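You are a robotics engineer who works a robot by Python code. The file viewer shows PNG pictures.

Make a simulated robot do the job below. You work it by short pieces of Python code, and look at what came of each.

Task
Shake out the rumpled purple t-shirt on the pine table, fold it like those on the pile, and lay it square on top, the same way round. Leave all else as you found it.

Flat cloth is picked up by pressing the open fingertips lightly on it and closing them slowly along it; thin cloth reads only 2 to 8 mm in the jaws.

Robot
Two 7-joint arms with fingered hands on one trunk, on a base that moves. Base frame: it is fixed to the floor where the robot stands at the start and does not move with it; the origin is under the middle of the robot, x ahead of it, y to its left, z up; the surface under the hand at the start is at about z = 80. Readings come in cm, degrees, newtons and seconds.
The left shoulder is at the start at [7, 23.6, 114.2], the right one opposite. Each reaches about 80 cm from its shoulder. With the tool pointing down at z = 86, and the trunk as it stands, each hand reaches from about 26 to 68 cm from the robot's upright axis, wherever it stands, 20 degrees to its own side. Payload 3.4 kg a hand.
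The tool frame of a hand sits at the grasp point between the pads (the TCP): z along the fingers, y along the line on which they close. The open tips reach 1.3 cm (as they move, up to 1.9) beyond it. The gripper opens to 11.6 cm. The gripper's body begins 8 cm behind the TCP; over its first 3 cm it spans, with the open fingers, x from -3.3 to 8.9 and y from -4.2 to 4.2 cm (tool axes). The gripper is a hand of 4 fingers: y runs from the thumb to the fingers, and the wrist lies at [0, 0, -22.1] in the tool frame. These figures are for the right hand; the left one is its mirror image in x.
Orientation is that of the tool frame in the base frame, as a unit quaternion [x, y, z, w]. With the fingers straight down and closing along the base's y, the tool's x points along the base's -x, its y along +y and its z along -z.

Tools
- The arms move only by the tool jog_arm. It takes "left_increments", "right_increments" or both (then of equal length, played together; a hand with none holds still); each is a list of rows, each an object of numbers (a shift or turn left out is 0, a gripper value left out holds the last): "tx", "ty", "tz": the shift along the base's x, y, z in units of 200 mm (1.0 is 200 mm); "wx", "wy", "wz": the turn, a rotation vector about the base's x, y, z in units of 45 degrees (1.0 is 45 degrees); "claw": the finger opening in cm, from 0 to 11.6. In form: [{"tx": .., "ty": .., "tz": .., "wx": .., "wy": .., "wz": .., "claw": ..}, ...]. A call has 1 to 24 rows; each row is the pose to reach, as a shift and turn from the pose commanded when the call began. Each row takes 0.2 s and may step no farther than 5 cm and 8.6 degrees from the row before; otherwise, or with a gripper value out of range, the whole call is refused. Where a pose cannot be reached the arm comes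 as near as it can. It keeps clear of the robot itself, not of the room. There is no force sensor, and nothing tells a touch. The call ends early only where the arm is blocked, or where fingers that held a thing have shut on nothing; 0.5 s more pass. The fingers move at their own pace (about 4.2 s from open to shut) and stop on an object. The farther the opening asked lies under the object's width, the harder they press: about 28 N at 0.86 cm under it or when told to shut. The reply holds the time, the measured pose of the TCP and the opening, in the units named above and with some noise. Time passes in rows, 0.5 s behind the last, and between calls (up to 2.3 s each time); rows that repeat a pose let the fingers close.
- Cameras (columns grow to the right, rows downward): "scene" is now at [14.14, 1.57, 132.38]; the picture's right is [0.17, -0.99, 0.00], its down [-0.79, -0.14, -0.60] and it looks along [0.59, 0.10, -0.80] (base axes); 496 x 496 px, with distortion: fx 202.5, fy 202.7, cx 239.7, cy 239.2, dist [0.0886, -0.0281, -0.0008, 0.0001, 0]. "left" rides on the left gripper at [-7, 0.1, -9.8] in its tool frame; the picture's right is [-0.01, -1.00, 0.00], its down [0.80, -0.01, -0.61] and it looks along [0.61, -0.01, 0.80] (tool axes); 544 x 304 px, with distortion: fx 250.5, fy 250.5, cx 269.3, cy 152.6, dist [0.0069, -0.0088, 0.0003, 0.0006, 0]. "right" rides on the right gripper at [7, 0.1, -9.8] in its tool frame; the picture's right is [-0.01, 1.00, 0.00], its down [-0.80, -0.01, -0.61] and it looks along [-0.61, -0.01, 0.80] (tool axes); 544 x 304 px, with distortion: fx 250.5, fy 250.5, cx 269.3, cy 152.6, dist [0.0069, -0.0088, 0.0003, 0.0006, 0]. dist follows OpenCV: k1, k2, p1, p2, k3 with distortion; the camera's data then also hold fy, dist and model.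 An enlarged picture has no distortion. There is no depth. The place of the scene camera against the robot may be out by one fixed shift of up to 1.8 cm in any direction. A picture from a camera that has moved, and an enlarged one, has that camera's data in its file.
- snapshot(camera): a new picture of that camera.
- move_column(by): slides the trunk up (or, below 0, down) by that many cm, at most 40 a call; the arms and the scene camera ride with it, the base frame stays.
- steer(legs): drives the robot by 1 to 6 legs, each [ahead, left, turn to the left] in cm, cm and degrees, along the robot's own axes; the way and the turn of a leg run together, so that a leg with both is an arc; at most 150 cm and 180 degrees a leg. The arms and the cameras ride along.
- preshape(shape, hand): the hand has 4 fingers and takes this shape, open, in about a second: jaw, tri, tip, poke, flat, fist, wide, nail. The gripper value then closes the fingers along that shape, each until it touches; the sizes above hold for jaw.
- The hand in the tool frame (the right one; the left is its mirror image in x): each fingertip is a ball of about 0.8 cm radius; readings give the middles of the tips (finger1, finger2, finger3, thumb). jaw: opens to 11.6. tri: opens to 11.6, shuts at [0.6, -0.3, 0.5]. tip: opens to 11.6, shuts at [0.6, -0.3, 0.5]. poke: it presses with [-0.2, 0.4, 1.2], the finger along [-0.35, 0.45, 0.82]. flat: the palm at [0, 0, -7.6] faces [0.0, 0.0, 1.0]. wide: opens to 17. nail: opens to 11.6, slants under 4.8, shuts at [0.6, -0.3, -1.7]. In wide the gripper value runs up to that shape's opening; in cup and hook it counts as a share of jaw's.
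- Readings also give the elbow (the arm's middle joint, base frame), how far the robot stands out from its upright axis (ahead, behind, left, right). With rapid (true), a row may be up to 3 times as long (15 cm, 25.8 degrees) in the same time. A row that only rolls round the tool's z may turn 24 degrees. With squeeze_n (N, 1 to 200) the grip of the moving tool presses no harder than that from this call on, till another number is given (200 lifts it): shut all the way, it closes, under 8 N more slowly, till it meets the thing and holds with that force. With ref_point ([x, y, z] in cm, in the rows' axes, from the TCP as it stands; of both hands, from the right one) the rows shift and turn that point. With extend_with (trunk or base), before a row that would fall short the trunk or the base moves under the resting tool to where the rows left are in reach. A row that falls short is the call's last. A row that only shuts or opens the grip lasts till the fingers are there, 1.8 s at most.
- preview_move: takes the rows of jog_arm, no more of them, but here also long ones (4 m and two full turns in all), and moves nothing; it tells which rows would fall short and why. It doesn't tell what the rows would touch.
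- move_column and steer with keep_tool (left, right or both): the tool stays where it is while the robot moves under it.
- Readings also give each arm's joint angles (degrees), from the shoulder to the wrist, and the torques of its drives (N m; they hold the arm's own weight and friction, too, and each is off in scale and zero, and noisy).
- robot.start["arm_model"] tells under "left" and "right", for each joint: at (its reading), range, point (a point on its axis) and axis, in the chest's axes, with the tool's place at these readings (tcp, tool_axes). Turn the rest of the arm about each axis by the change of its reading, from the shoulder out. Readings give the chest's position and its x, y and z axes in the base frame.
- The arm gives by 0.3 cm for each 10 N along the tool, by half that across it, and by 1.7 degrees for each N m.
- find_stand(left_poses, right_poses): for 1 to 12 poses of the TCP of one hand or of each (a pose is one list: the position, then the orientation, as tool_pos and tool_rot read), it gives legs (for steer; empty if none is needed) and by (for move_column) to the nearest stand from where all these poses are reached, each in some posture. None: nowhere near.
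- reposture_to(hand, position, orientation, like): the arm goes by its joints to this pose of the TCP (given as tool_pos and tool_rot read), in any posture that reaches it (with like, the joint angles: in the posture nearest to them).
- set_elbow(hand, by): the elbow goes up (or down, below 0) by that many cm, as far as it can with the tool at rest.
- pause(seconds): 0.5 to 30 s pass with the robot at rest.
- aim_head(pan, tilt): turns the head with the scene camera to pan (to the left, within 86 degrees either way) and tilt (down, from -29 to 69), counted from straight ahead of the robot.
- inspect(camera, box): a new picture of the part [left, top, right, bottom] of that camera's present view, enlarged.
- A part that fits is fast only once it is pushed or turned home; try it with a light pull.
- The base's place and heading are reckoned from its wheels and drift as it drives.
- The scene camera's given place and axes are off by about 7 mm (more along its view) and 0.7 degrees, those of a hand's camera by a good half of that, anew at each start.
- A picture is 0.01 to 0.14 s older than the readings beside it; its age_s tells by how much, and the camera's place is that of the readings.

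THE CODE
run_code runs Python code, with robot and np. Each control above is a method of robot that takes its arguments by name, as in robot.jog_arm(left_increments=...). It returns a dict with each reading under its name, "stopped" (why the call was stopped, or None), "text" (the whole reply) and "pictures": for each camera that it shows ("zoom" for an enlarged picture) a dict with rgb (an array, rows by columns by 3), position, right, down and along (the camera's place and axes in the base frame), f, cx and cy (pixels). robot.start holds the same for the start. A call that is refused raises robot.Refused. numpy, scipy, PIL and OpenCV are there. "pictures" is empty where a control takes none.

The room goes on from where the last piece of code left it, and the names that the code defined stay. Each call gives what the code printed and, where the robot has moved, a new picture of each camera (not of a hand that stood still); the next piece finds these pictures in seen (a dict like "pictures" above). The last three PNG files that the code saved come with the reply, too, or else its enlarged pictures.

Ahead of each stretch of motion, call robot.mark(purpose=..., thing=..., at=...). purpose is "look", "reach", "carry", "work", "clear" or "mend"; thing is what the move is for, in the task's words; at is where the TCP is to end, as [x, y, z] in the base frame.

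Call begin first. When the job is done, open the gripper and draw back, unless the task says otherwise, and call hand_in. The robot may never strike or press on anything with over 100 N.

Request:
begin()

```text
The code runs in /workdir/runs/start0.
time_s: 0.0
left_tool_pos: [35.57, 20.77, 103.03]
left_tool_rot: [-0.002, 1.0, -0.001, -0.001]
left_finger_gap: 11.59
left_shape: jaw
left_fingertips: [[-1.92, 6.65, 0.55], [1.88, 6.63, 0.54], [1.87, -6.55, 0.52], [-1.87, -6.56, 0.53]]
left_joint angles: [114.7, 63.7, -93.5, 128.1, -69.8, 97.8, -24.4]
left_joint torques: [7.83, -1.43, 4.91, -1.04, -0.2, -0.08, 0.05]
left_elbow: [20.4, 46.9, 120.1]
right_tool_pos: [39.24, -12.42, 102.76]
right_tool_rot: [0.001, 1.0, 0.0, 0.0]
right_finger_gap: 11.59
right_shape: jaw
right_fingertips: [[1.92, 6.6, 0.48], [-1.87, 6.57, 0.47], [-1.9, -6.58, 0.53], [1.87, -6.55, 0.55]]
right_joint angles: [142.5, 34.9, -126.7, 116.0, -52.5, 73.4, 151.5]
right_joint torques: [8.62, -1.26, 4.95, -3.69, 0.04, 0.1, 0.07]
right_elbow: [22.8, -37.4, 132.0]
trunk travel left (down, up): [-64.8, 29.2]
robot x, y, heading: [-0.38, -0.12, -0.1]
stands out: [45.0, 26.0, 53.0, 45.0]
chest position: [0.26, 0.05, 114.16]
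chest axes: [[1.0, 0.0, -0.0023], [0.0, 1.0, -0.0004], [0.0023, 0.0004, 1.0]]
head pan, tilt: [9.7, 53.1]
at 0 s; pictures: scene, right, left
```

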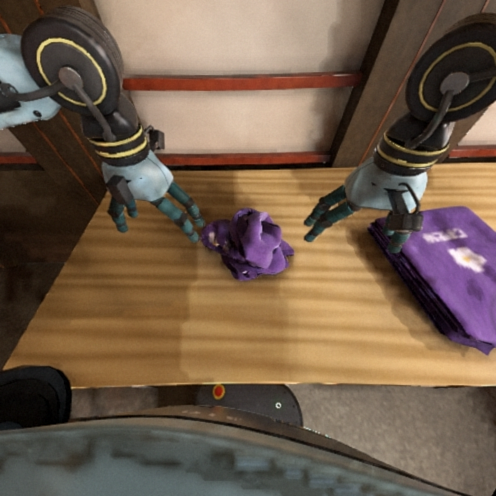

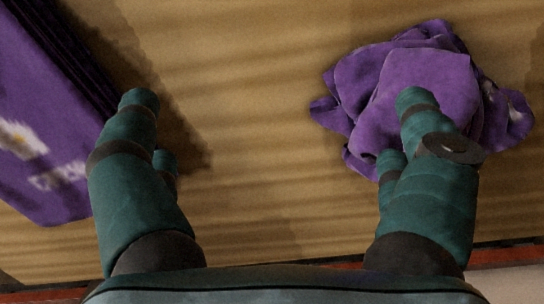

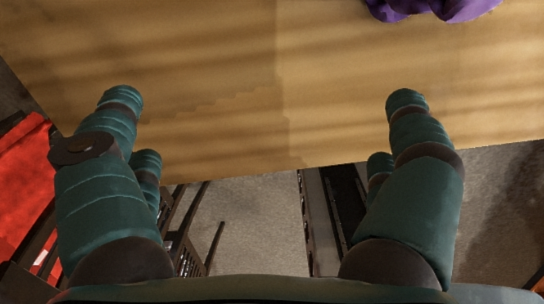

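```python
import numpy as np, cv2, json
from PIL import Image
s=robot.start
print(s.keys())
for k,v in s['pictures'].items():
    print(k,{a:b for a,b in v.items() if a!='rgb'})
print(json.dumps(s['arm_model'])[:3000] if not isinstance(s['arm_model'],str) else s['arm_model'])
r=robot.inspect(camera='scene',box=[346,190,496,360])
print(r.keys()); print({a:b for a,b in r['pictures']['zoom'].items() if a!='rgb'}, r['pictures']['zoom']['rgb'].shape)
r2=robot.inspect(camera='scene',box=[190,190,310,300])
```

```text
dict_keys(['stopped', 'text', 'time_s', 'left_tool_pos', 'left_tool_rot', 'left_finger_gap', 'left_shape', 'left_fingertips', 'left_joint angles', 'left_joint torques', 'left_elbow', 'right_tool_pos', 'right_tool_rot', 'right_finger_gap', 'right_shape', 'right_fingertips', 'right_joint angles', 'right_joint torques', 'right_elbow', 'trunk travel left (down, up)', 'robot x, y, heading', 'stands out', 'chest position', 'chest axes', 'head pan, tilt', 'pictures', 'arm_model'])
scene {'position': array([ 14.14,   1.57, 132.38]), 'right': array([ 0.1686, -0.9857,  0.    ]), 'down': array([-0.79  , -0.1351, -0.5981]), 'along': array([ 0.5895,  0.1008, -0.8014]), 'f': 202.5, 'cx': 239.7, 'cy': 239.2, 'fy': 202.7, 'dist': array([ 0.0886, -0.0281, -0.0008,  0.0001,  0.    ]), 'model': 'radial', 'age_s': 0.038}
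right {'position': array([ 32.36, -12.41, 112.53]), 'right': array([9.400e-03, 9.999e-01, 1.000e-04]), 'down': array([ 0.7958, -0.0076,  0.6055]), 'along': array([ 0.6055, -0.0055, -0.7958]), 'f': 250.5, 'cx': 269.3, 'cy': 152.6, 'fy': 250.5, 'dist': array([ 0.0069, -0.0088,  0.0003,  0.0006,  0.    ]), 'model': 'radial', 'age_s': 0.041}
left {'position': array([ 42.57,  21.05, 112.74]), 'right': array([ 0.0131, -0.9999,  0.0014]), 'down': array([-0.7934, -0.0095,  0.6086]), 'along': array([-0.6085, -0.009 , -0.7935]), 'f': 250.5, 'cx': 269.3, 'cy': 152.6, 'fy': 250.5, 'dist': array([ 0.0069, -0.0088,  0.0003,  0.0006,  0.    ]), 'model': 'radial', 'age_s': 0.043}
{"left": {"at": [114.69, 63.68, -93.48, 128.06, -69.84, 97.76, -24.37], "range": [[-66.0, 170.0], [-23.0, 147.0], [-147.0, 147.0], [2.0, 144.0], [-164.0, 164.0], [-115.0, 115.0], [-172.0, 172.0]], "point": [[6.74, 16.87, 0.03], [6.74, 23.56, 0.03], [10.04, 30.92, 1.56], [20.15, 46.8, 6.05], [26.53, 39.29, 8.37], [35.02, 20.7, 11.2], [35.04, 20.69, 5.7]], "axis": [[0.0, -1.0, -0.0004], [-0.4197, -0.0004, 0.9077], [-0.4024, -0.8963, -0.1865], [0.3695, 0.0273, -0.9288], [-0.4114, 0.9011, -0.1372], [0.9095, 0.4157, 0.0029], [-0.0036, 0.0007, 1.0]], "slides": [false, false, false, false, false, false, false], "tcp": [35.1, 20.68, -10.94], "tool_axes": [[-1.0, -0.0033, -0.0036], [-0.0033, 1.0, -0.0008], [0.0036, -0.0007, -1.0]]}, "right": {"at": [142.5, 34.91, -126.69, 115.98, -52.47, 73.38, 151.51], "range": [[-66.0, 170.0], [-23.0, 147.0], [-147.0, 147.0], [2.0, 144.0], [-164.0, 164.0], [-115.0, 115.0], [-172.0, 172.0]], "point": [[6.74, -16.97, 0.02], [6.74, -23.66, 0.01], [10.82, -28.35, 5.36], [22.51, -37.43, 17.84], [29.2, -29.9, 16.77], [38.68, -12.53, 10.92], [38.7, -12.52, 5.42]], "axis": [[0.0, -1.0, -0.0004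], [0.7947, 0.0003, -0.607], [0.4978, -0.5726, 0.6515], [-0.4296, 0.4897, 0.7587], [0.4592, 0.8419, -0.2834], [-0.8783, 0.478, -0.0031], [0.004, 0.001, -1.0]], "slides": [false, false, false, false, false, false, false], "tcp": [38.77, -12.51, -11.22], "tool_axes": [[-1.0, 0.0012, -0.004], [0.0012, 1.0, 0.001], [0.004, 0.001, -1.0]]}}
dict_keys(['stopped', 'text', '3.03 times; it has an f, cx and cy of its own', 'pictures'])
{'position': array([ 14.14,   1.57, 132.38]), 'right': array([ 0.1686, -0.9857,  0.    ]), 'down': array([-0.79  , -0.1351, -0.5981]), 'along': array([ 0.5895,  0.1008, -0.8014]), 'f': 613.0, 'cx': -269.6, 'cy': 144.9, 'age_s': 0.038} (496, 496, 3)
at 0 s; pictures: 002_zoom.png, 003_zoom.png
```

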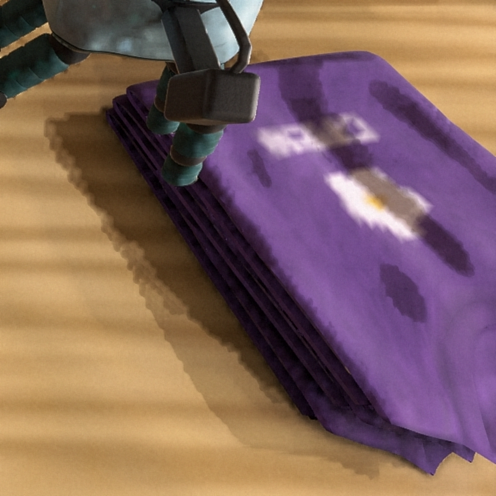

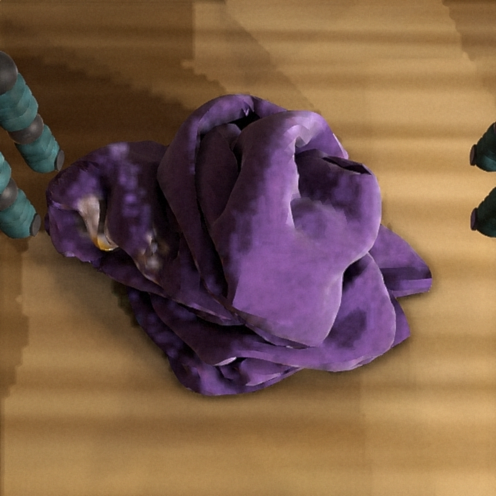

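```python
from scipy.spatial.transform import Rotation as Rot
def ray(p,u,v):
    fy=p.get('fy',p['f'])
    d=p.get('dist',None)
    if d is not None:
        K=np.array([[p['f'],0,p['cx']],[0,fy,p['cy']],[0,0,1.]])
        x,y=cv2.undistortPointsIter(np.array([[[u,v]]],float),K,np.array(d,float),None,None,(cv2.TERM_CRITERIA_COUNT|cv2.TERM_CRITERIA_EPS,60,1e-9))[0,0]
    else:
        x=(u-p['cx'])/p['f'];y=(v-p['cy'])/fy
    r=np.array(p['along'])+x*np.array(p['right'])+y*np.array(p['down'])
    return np.array(p['position'],float),r/np.linalg.norm(r)
def onz(p,u,v,z=80):
    o,r=ray(p,u,v); return o+r*(z-o[2])/r[2]
def proj(p,P):
    P=np.asarray(P,float); d=P-np.array(p['position'])
    z=d@np.array(p['along']); x=d@np.array(p['right'])/z; y=d@np.array(p['down'])/z
    k=p.get('dist',None)
    if k is not None:
        r2=x*x+y*y; s=1+k[0]*r2+k[1]*r2**2+k[4]*r2**3
        x,y=x*s+2*k[2]*x*y+k[3]*(r2+2*x*x), y*s+k[2]*(r2+2*y*y)+2*k[3]*x*y
        bad=(r2>3.0)
        x=np.where(bad,1e3,x)
    x=np.where(z>0,x,1e3)
    return np.stack([p['f']*x+p['cx'],p.get('fy',p['f'])*y+p['cy']],-1)
def tri(obs):
    A=np.zeros((3,3));b=np.zeros(3);R=[]
    for p,u,v in obs:
        o,r=ray(p,u,v);M=np.eye(3)-np.outer(r,r);A+=M;b+=M@o;R.append((o,M))
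    X=np.linalg.solve(A,b)
    return X,[round(float(np.linalg.norm(M@(X-o))),2) for o,M in R]
def top(p,z=80,xr=(10,85),yr=(-70,60),s=8,name=None,grid=True,step=10):
    xs=xr[1]-np.arange(int((xr[1]-xr[0])*s))/s; ys=yr[1]-np.arange(int((yr[1]-yr[0])*s))/s
    X,Y=np.meshgrid(xs,ys,indexing='ij')
    uv=proj(p,np.stack([X,Y,np.full_like(X,z)],-1)).astype(np.float32)
    im=cv2.remap(np.ascontiguousarray(p['rgb']),uv[...,0],uv[...,1],cv2.INTER_CUBIC)
    if grid:
        ov=im.copy()
        for x in range(int(np.ceil(xr[0]/step))*step,int(xr[1])+1,step):
            r=int((xr[1]-x)*s);cv2.line(ov,(0,r),(im.shape[1],r),(0,255,255),1)
        for y in range(int(np.ceil(yr[0]/step))*step,int(yr[1])+1,step):
            c=int((yr[1]-y)*s);cv2.line(ov,(c,0),(c,im.shape[0]),(0,255,255),1)
        im=cv2.addWeighted(im,0.7,ov,0.3,0)
        for x in range(int(np.ceil(xr[0]/step))*step,int(xr[1])+1,step):
            r=int((xr[1]-x)*s);cv2.putText(im,str(x),(2,r-2),0,0.4,(255,255,255),1)
        for y in range(int(np.ceil(yr[0]/step))*step,int(yr[1])+1,step):
            c=int((yr[1]-y)*s);cv2.putText(im,str(y),(c+2,12),0,0.4,(255,255,255),1)
    if name: Image.fromarray(im).save(name)
    return im
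P0=robot.start['pictures']
robot.mark(purpose='look',thing='pile of folded t-shirts',at=[39.2,-12.4,102.8])
r=robot.aim_head(pan=-40,tilt=50)
print(r['text'])
P1=r['pictures']
top(P0['scene'],name='a.png',xr=(0,90),yr=(-80,70),s=6)
top(P1['scene'],name='b.png',xr=(0,90),yr=(-100,50),s=6)
```

```text
time_s: 1.6
left_tool_pos: [35.6, 20.75, 103.02]
left_tool_rot: [-0.002, 1.0, -0.001, -0.001]
left_finger_gap: 11.59
left_shape: jaw
left_fingertips: [[-1.92, 6.65, 0.55], [1.88, 6.63, 0.54], [1.87, -6.55, 0.52], [-1.87, -6.56, 0.53]]
left_joint angles: [114.6, 63.6, -93.5, 128.0, -69.8, 97.8, -24.4]
left_joint torques: [7.8, -1.39, 5.03, -1.17, -0.23, -0.06, 0.06]
left_elbow: [20.5, 46.8, 120.1]
right_tool_pos: [39.25, -12.43, 102.78]
right_tool_rot: [0.001, 1.0, 0.0, -0.001]
right_finger_gap: 11.59
right_shape: jaw
right_fingertips: [[1.92, 6.6, 0.48], [-1.87, 6.57, 0.47], [-1.9, -6.58, 0.53], [1.87, -6.55, 0.55]]
right_joint angles: [142.5, 34.9, -126.7, 115.9, -52.4, 73.5, 151.5]
right_joint torques: [8.72, -1.2, 4.94, -3.61, 0.05, 0.09, 0.06]
right_elbow: [22.8, -37.4, 132.0]
trunk travel left (down, up): [-64.8, 29.2]
robot x, y, heading: [-0.38, -0.12, -0.1]
stands out: [45.0, 26.0, 53.0, 45.0]
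chest position: [0.26, 0.05, 114.16]
chest axes: [[1.0, 0.0, -0.0023], [0.0, 1.0, -0.0004], [0.0023, 0.0004, 1.0]]
head pan, tilt: [-39.9, 50.0]
Traceback (most recent call last):
  File "code2", line 56, in <module>
    top(P1['scene'],name='b.png',xr=(0,90),yr=(-100,50),s=6)
        ~~^^^^^^^^^
KeyError: 'scene'
at 2 s; pictures: scene, a.png
```

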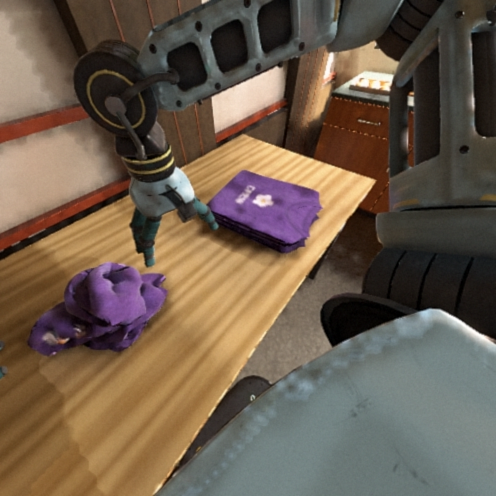

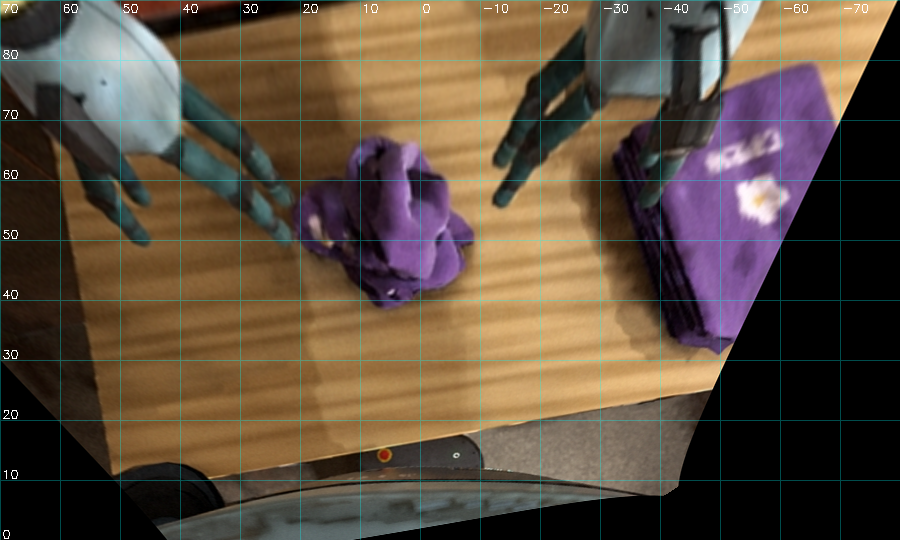

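```python
P1=dict(seen)
print({a:b for a,b in P1['scene'].items() if a!='rgb'})
top(P1['scene'],name='b.png',xr=(0,110),yr=(-120,30),s=6)
Z1=robot.inspect(camera='scene',box=[200,145,330,275])['pictures']['zoom']
Image.fromarray(cv2.resize(Z1['rgb'],None,fx=2,fy=2,interpolation=cv2.INTER_CUBIC)).save('c.png')
top(Z1,z=85,name='d.png',xr=(20,85),yr=(-85,-20),s=14,step=5)
```

```text
{'position': array([ 12.49,  -5.96, 132.89]), 'right': array([-0.6419, -0.7668,  0.0018]), 'down': array([-0.5892,  0.4917, -0.6412]), 'along': array([ 0.4908, -0.4126, -0.7674]), 'f': 202.5, 'cx': 239.7, 'cy': 239.2, 'fy': 202.7, 'dist': array([ 0.0886, -0.0281, -0.0008,  0.0001,  0.    ]), 'model': 'radial', 'age_s': 0.046}
at 2 s; pictures: b.png, c.png, d.png
```

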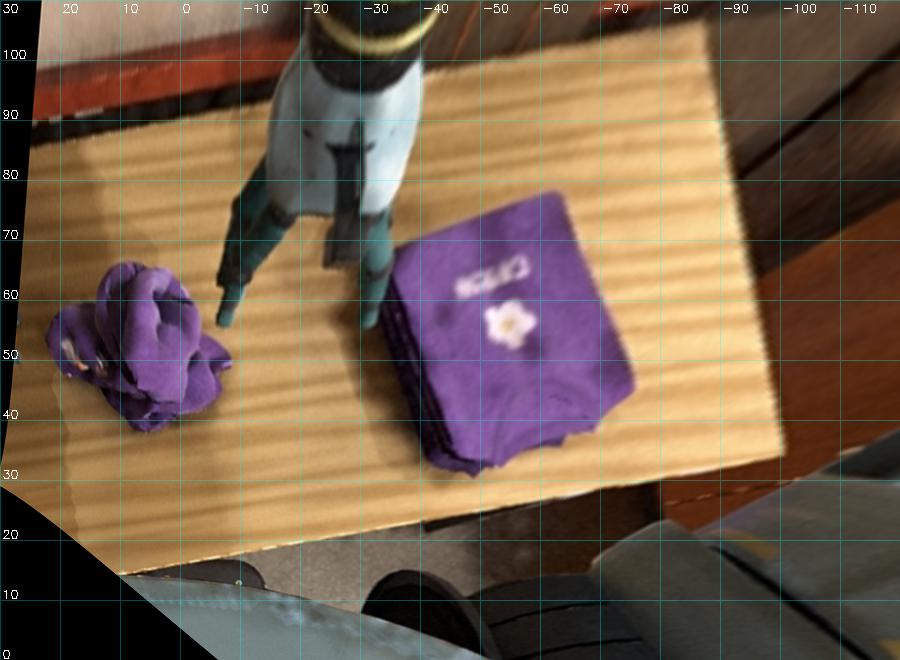

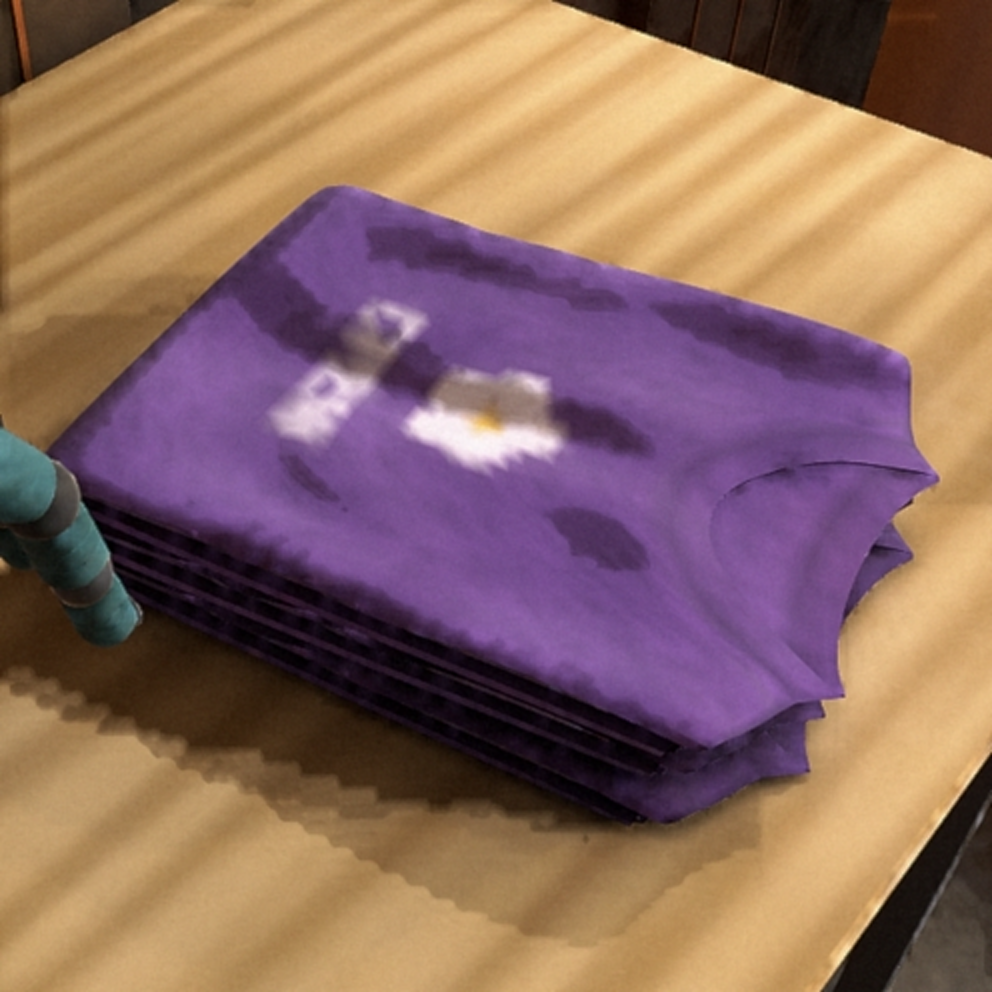

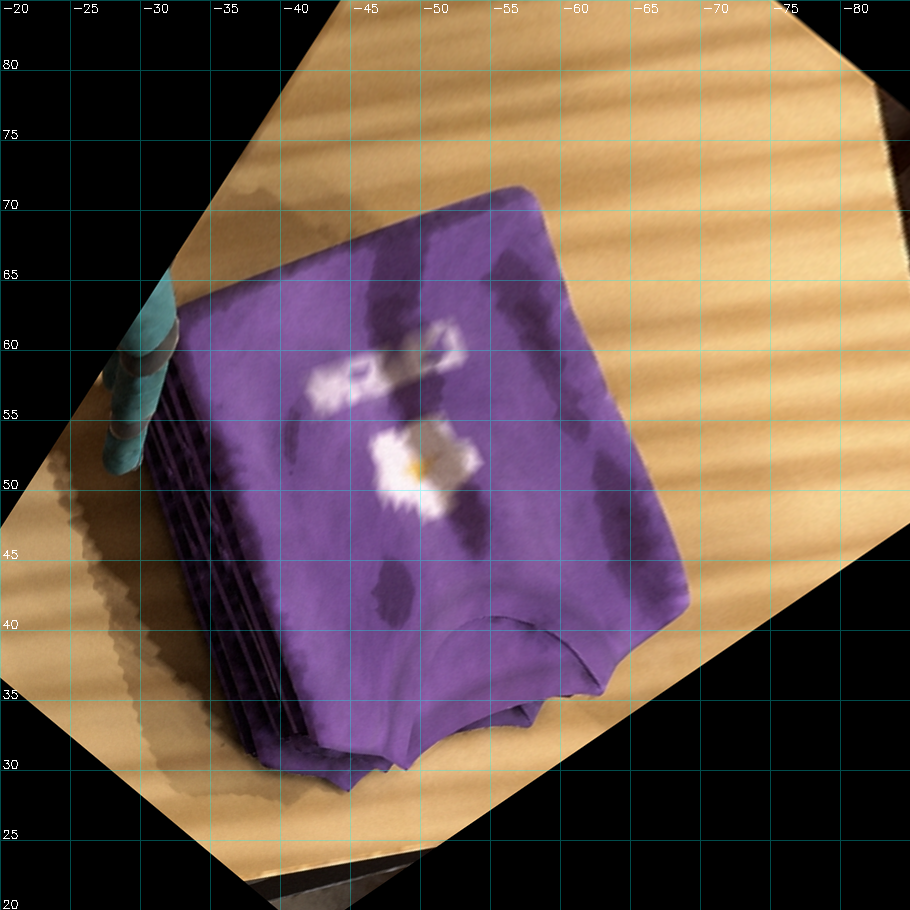

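```python
def big(z,name,k=2):
    Image.fromarray(cv2.resize(z['rgb'],None,fx=k,fy=k,interpolation=cv2.INTER_CUBIC)).save(name)
def gam(im,g=0.55):
    return (255*(im/255.)**g).astype(np.uint8)
def zoom(cam,box,name=None,k=2,g=1.0):
    z=robot.inspect(camera=cam,box=[int(b) for b in box])['pictures']['zoom']
    if name:
        im=z['rgb'] if g==1 else gam(z['rgb'],g)
        Image.fromarray(cv2.resize(im,None,fx=k,fy=k,interpolation=cv2.INTER_CUBIC)).save(name)
    return z
Z2=zoom('scene',[255,195,330,270],'a.png',2,0.55)
Z3=zoom('right',[0,0,230,230],'b.png',2,0.55)
Z4=zoom('right',[300,10,544,200],'c.png',2,0.7)
print(Z3['rgb'].shape,Z4['rgb'].shape)
```

```text
(307, 544, 3) (307, 544, 3)
at 2 s; pictures: a.png, b.png, c.png
```

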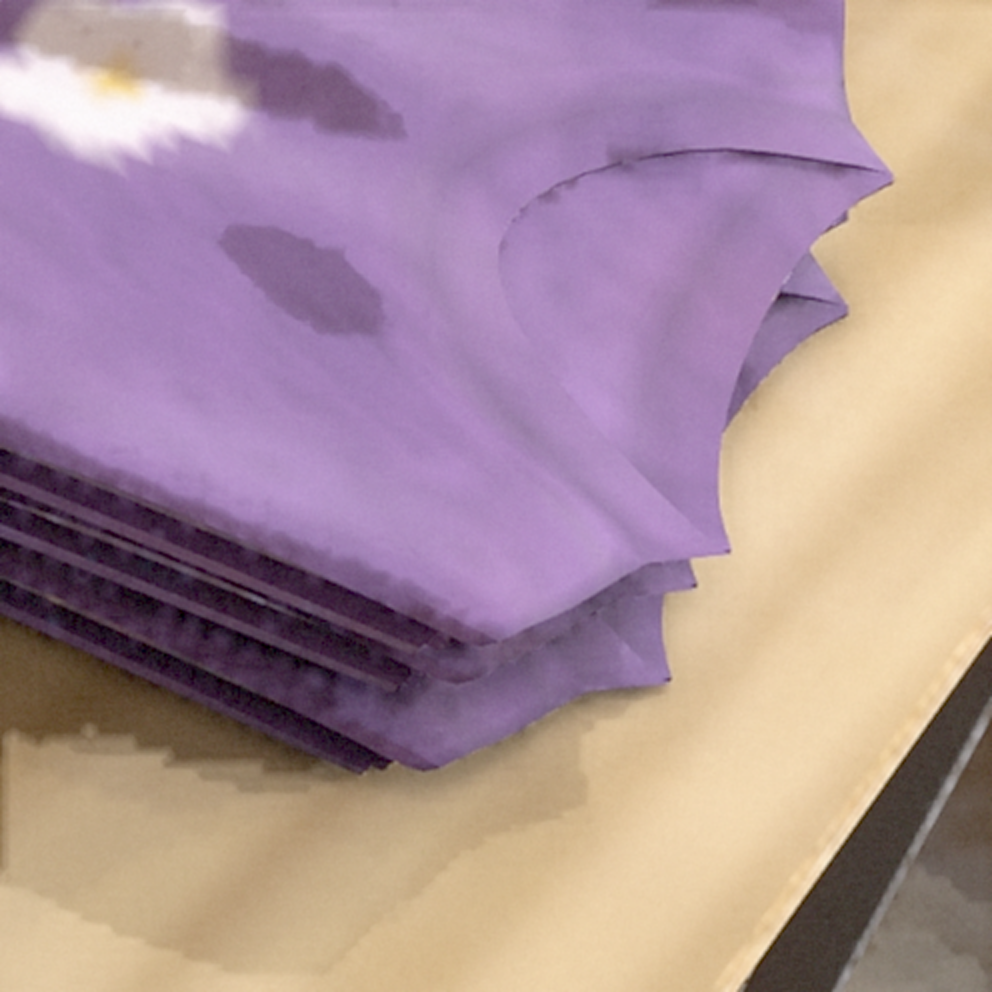

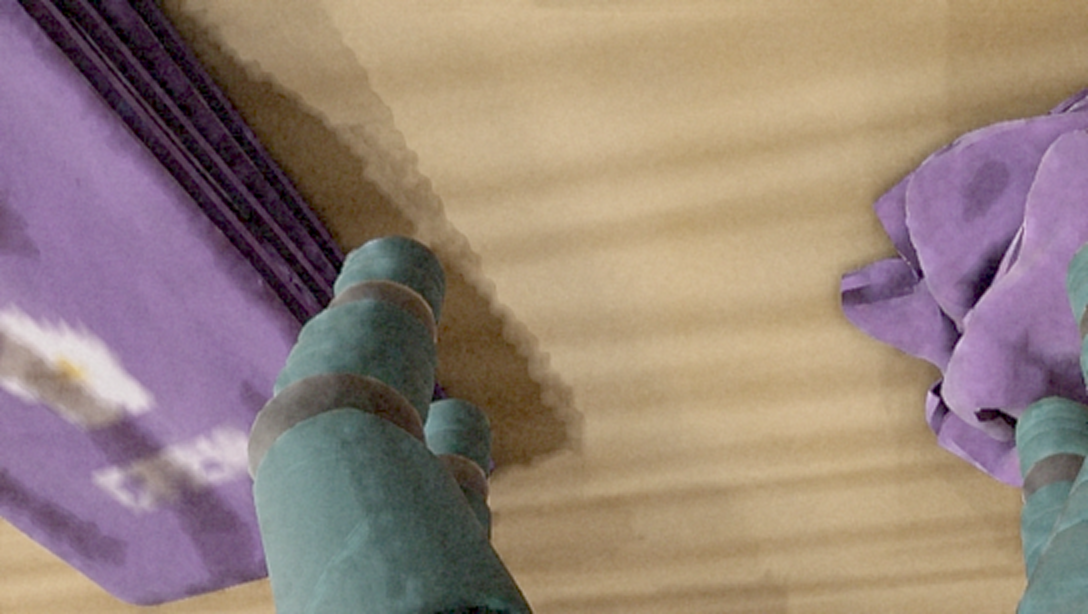

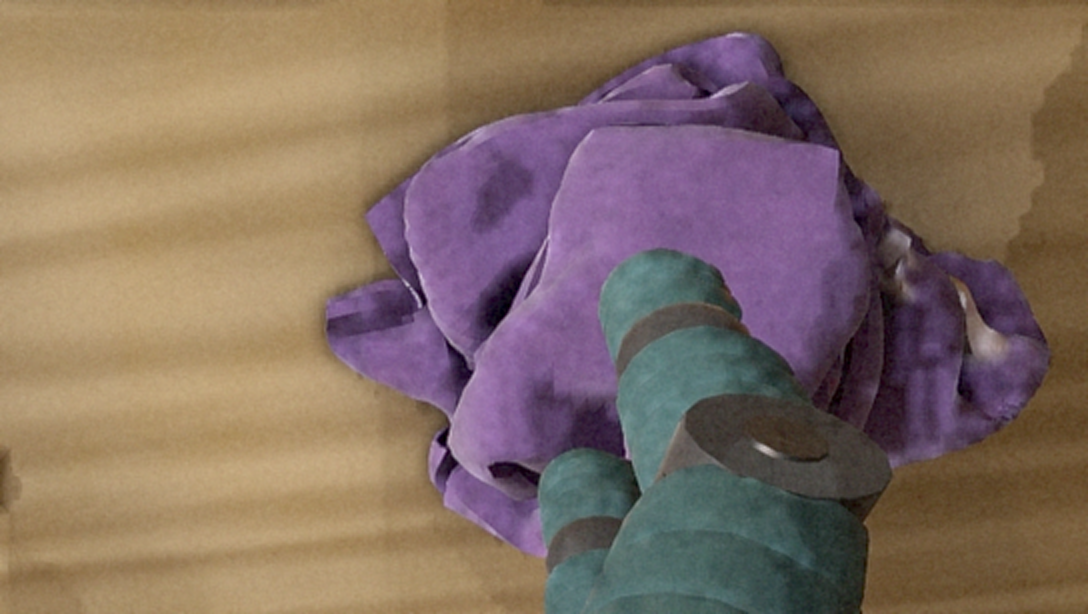

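```python
Za=r2['pictures']['zoom']
print('flower',tri([(Z3,34,186),(Z1,243.5,211)]))
print('far corner',tri([(Z3,70,301),(Z1,168,93)]))
print('shirt tip',tri([(Z4,163.5,152),(Za,431,291)]))
print('shirt corner',tri([(Z4,183,106),(Za,410,337)]))
print('shirt top corner',tri([(Z4,419,75),(Za,232,305)]))
print('shirt top corner2',tri([(Z4,296,66),(Za,321,345)]))
# table corners
print(onz(P1['scene'],375,181),onz(P1['scene'],249,136),onz(P0['scene'],2,371),onz(P0['scene'],300,383),onz(P0['scene'],300,168))
top(P0['left'],name='a.png',xr=(0,60),yr=(-20,70),s=8)
top(P0['right'],name='b.png',xr=(20,100),yr=(-70,40),s=8)
```

```text
flower (array([ 56.18642833, -55.4915652 ,  78.01517408]), [0.79, 0.79])
far corner (array([ 85.37019302, -70.05170991,  73.27670622]), [0.27, 0.27])
shirt tip (array([45.36146726, -7.85747662, 86.08146913]), [0.03, 0.03])
shirt corner (array([42.24233482, -6.71951596, 85.30251366]), [0.08, 0.08])
shirt top corner (array([38.85648972,  4.24555419, 91.13353089]), [0.19, 0.19])
shirt top corner2 (array([38.92866963, -1.06922263, 88.33517097]), [0.0, 0.0])
[ 34.06242282 -99.56189288  80.        ] [101.73583168 -87.7087007   80.        ] [10.66607051 51.04260632 80.        ] [ 18.3879905  -10.28744406  80.        ] [ 94.36999577 -10.84361422  80.        ]
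at 2 s; pictures: a.png, b.png
```

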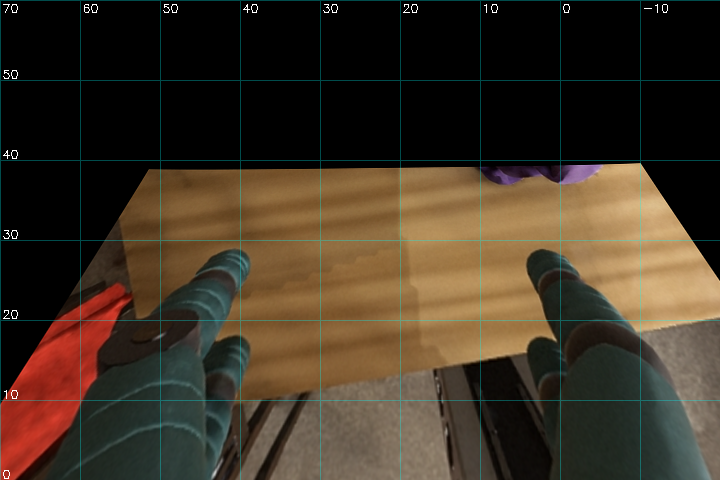

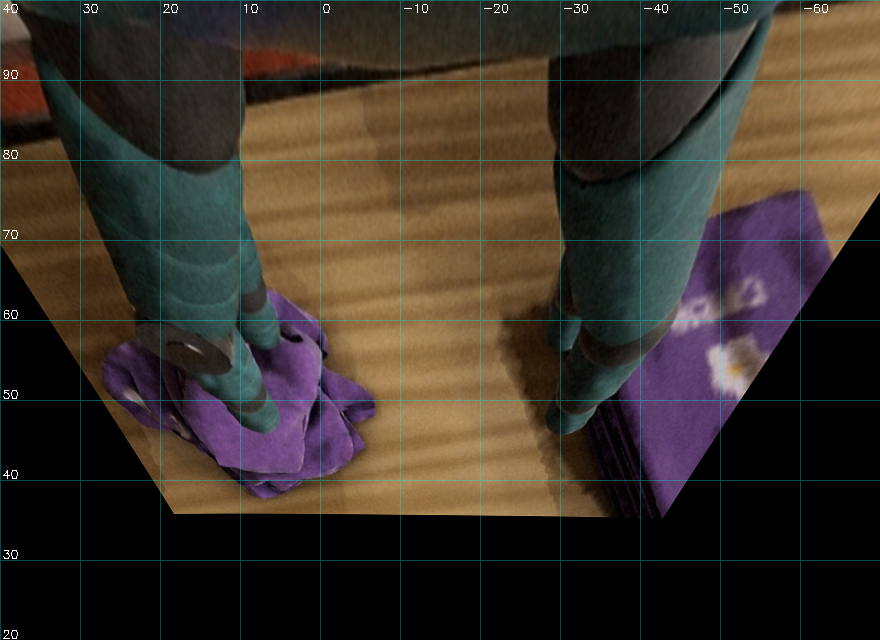

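```python
def tips(r,h):
    R=Rot.from_quat(r[h+'_tool_rot']); return R.apply(np.array(r[h+'_fingertips']))+np.array(r[h+'_tool_pos'])
def overlay(z,pts,name,k=2,g=0.7,rad=0.8):
    im=cv2.resize(gam(z['rgb'],g),None,fx=k,fy=k,interpolation=cv2.INTER_CUBIC)
    for i,P in enumerate(pts):
        u=proj(z,P); d=(np.array(P)-z['position'])@z['along']
        if abs(u[0])>5000: continue
        c=(int((u[0]+.5)*k),int((u[1]+.5)*k))
        cv2.circle(im,c,max(1,int(rad*z['f']/d*k)),(255,0,0),1); cv2.circle(im,c,1,(255,255,0),1)
        cv2.putText(im,str(i),(c[0]+5,c[1]-5),0,0.5,(255,255,255),1)
    Image.fromarray(im).save(name)
T=np.vstack([tips(robot.start,'left'),tips(robot.start,'right')])
print(T)
overlay(Za,T,'a.png')
overlay(P0['scene'],T,'b.png',k=3)
Z5=zoom('scene',[120,180,240,280])
overlay(Z5,T,'c.png')
```

```text
[[ 37.46226987  27.42650742 102.46288122]
 [ 33.66240787  27.39133535 102.48053626]
 [ 33.72519373  14.21154721 102.52682326]
 [ 37.46517639  14.2164797  102.50934834]
 [ 37.33320383  -5.8161732  102.28      ]
 [ 41.12313625  -5.85375314 102.29      ]
 [ 41.12683621 -19.00378684 102.23      ]
 [ 37.35690375 -18.9662469  102.21      ]]
at 2 s; pictures: a.png, b.png, c.png
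```

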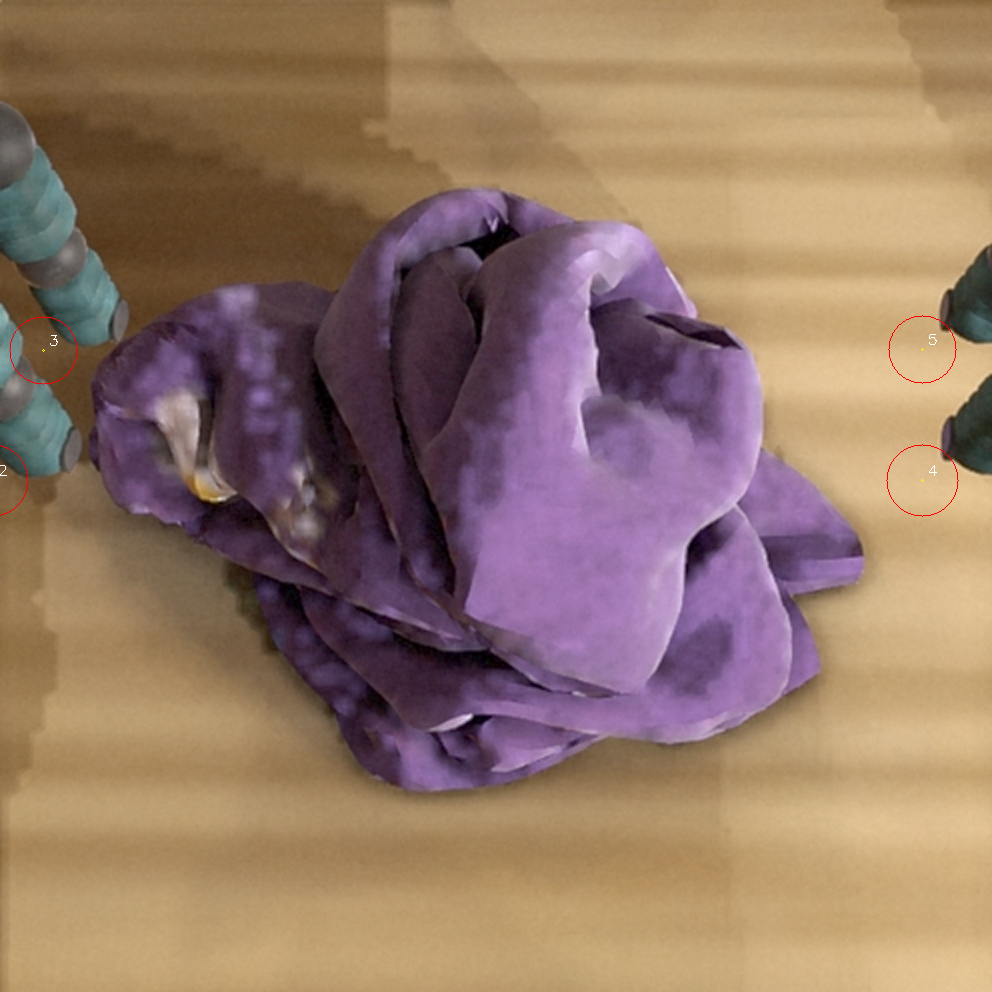

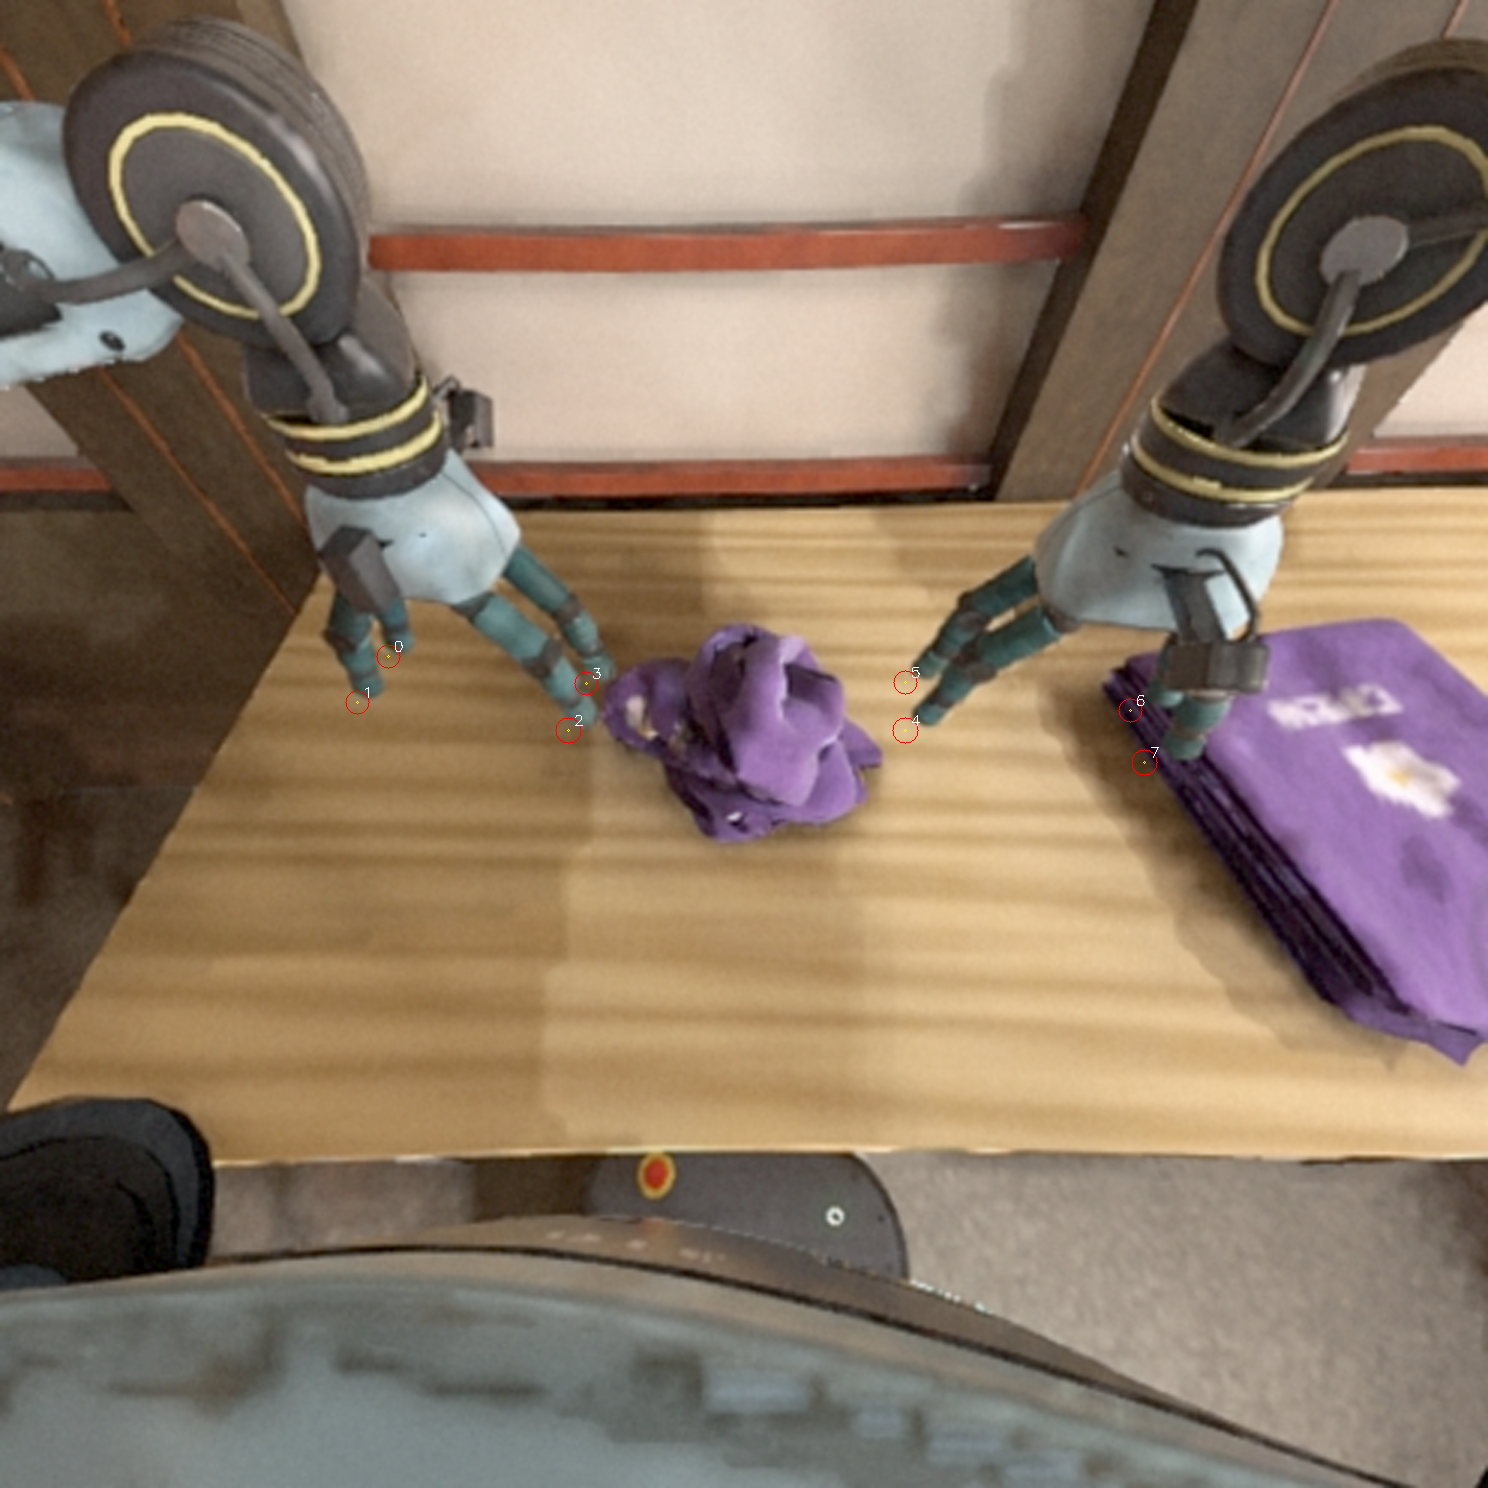

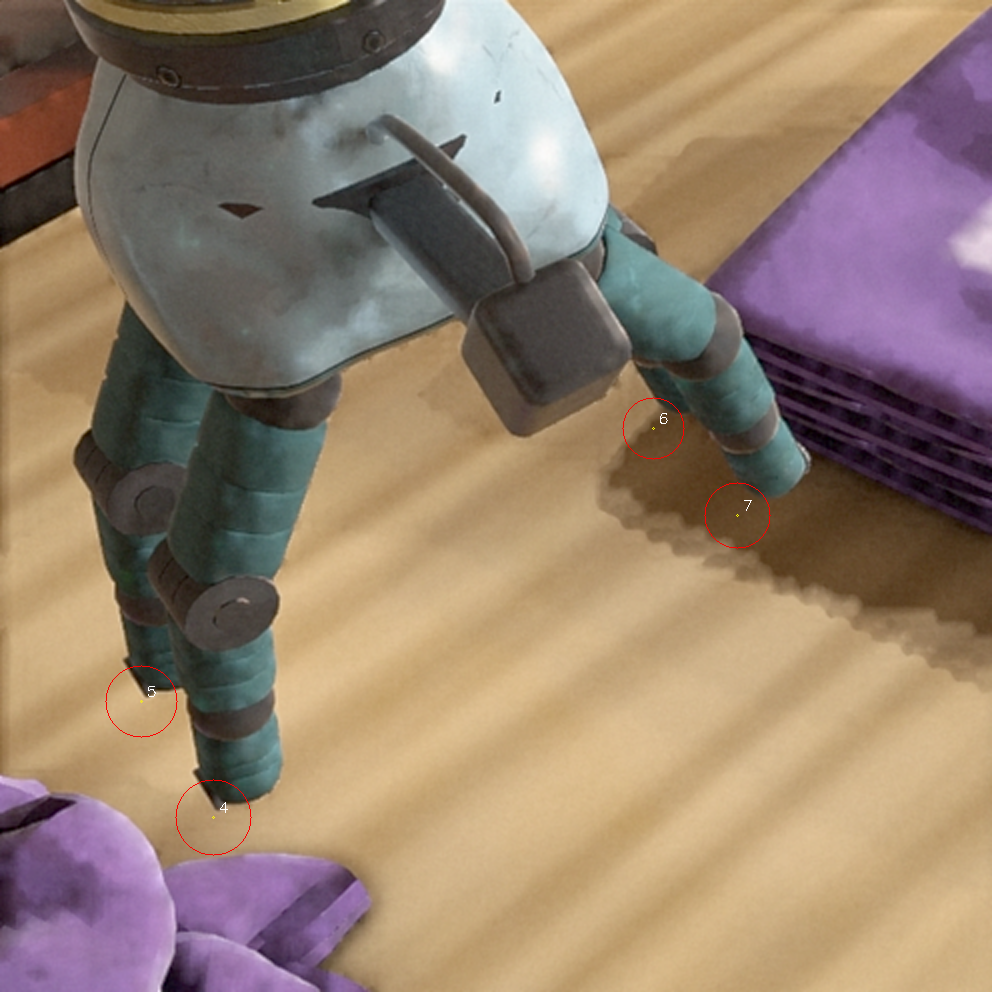

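```python
from scipy.optimize import least_squares
def px(u,v,k): return (u/k-.5,v/k-.5)
CAL=[(Za,T[3],px(88,313,2),3),(Za,T[2],px(42,442,2),3),(Za,T[5],px(979,308,2),3),(Za,T[4],px(980,440,2),3),
(P0['scene'],T[0],px(397,638,3),1),(P0['scene'],T[1],px(366,682,3),1),(P0['scene'],T[7],px(1185,743,3),1),(P0['scene'],T[6],px(1162,692,3),1),
(Z5,T[4],px(243,765,2),3),(Z5,T[5],px(168,655,2),3),(Z5,T[7],px(772,463,2),3)]
HEAD=0.0
def corr(p,c=None,hd=None):
    c=CP if c is None else c
    hd=HEAD if hd is None else hd
    q=dict(p); A=np.array([p['right'],p['down'],p['along']]).T
    q['position']=np.array(p['position'])+Rot.from_euler('z',hd,degrees=True).apply(c[:3])+A@c[6:9]
    A2=A@Rot.from_rotvec(np.radians(c[3:6])).as_matrix()
    q['right'],q['down'],q['along']=A2.T
    return q
def res(c):
    o=[]
    for p,P,uv,sg in CAL: o+=list((proj(corr(p,c,0),P)-np.array(uv))/sg)
    return np.array(o+list(c[:3]/1.1)+list(c[3:6]/0.5)+list(c[6:9]/np.array([.4,.4,.6])))
f=least_squares(res,np.zeros(9));CP=f.x;print(CP.round(2),f.fun.round(1))
cZ1,cZa=corr(Z1),corr(Za)
print('flower',tri([(Z3,34,186),(cZ1,243.5,211)]))
print('shirt tip',tri([(Z4,163.5,152),(cZa,431,291)]))
print('shirt corner',tri([(Z4,183,106),(cZa,410,337)]))
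print('shirt top corner',tri([(Z4,419,75),(cZa,232,305)]))
print('shirt top corner2',tri([(Z4,296,66),(cZa,321,345)]))
c0,c1=corr(P0['scene']),corr(P1['scene'])
for z in (78,80,82):
    print(z,'edge scene',onz(c0,300,383,z).round(1),onz(c0,130,386,z).round(1),'left cam',onz(P0['left'],200,181,z).round(1),onz(P0['left'],520,142,z).round(1))
```

```text
[-0.18  0.39 -1.02 -0.13 -0.3   0.12 -0.49  0.15  0.2 ] [-0.8 -0.8 -1.5 -0.6  1.  -0.5  1.3 -0.6  0.6  1.2  0.7  1.6 -1.7  1.1
  0.4  0.5 -0.2  0.1  0.1 -0.8 -0.1  0.3 -0.2  0.4 -0.9 -0.3 -0.6  0.2
 -1.2  0.4  0.3]
flower (array([ 53.11283852, -50.33521009,  81.63293324]), [0.17, 0.17])
shirt tip (array([47.26237011, -7.21713038, 81.66965398]), [0.29, 0.29])
shirt corner (array([43.57265088, -5.95362065, 81.25199393]), [0.24, 0.24])
shirt top corner (array([39.14909644,  5.52374134, 89.19437945]), [0.1, 0.1])
shirt top corner2 (array([3.94833826e+01, 7.34657837e-02, 8.56317794e+01]), [0.19, 0.19])
78 edge scene [18.  -9.3 78. ] [11.8 25.3 78. ] left cam [ 8.9 33.8 78. ] [ 18.7 -21.8  78. ]
80 edge scene [17.9 -8.8 80. ] [11.9 24.5 80. ] left cam [10.9 33.1 80. ] [ 20.1 -19.4  80. ]
82 edge scene [17.7 -8.4 82. ] [11.9 23.6 82. ] left cam [12.8 32.4 82. ] [ 21.5 -16.9  82. ]
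at 2 s; pictures: none, as the robot has not moved
```

```python
Z6=zoom('scene',[20,245,180,375],'a.png',2,0.7)
Z7=zoom('scene',[85,255,170,340],'b.png',2,0.7)
Z8=zoom('right',[300,60,420,190],'c.png',2,0.7)
```

```text
at 2 s; pictures: a.png, b.png, c.png
```

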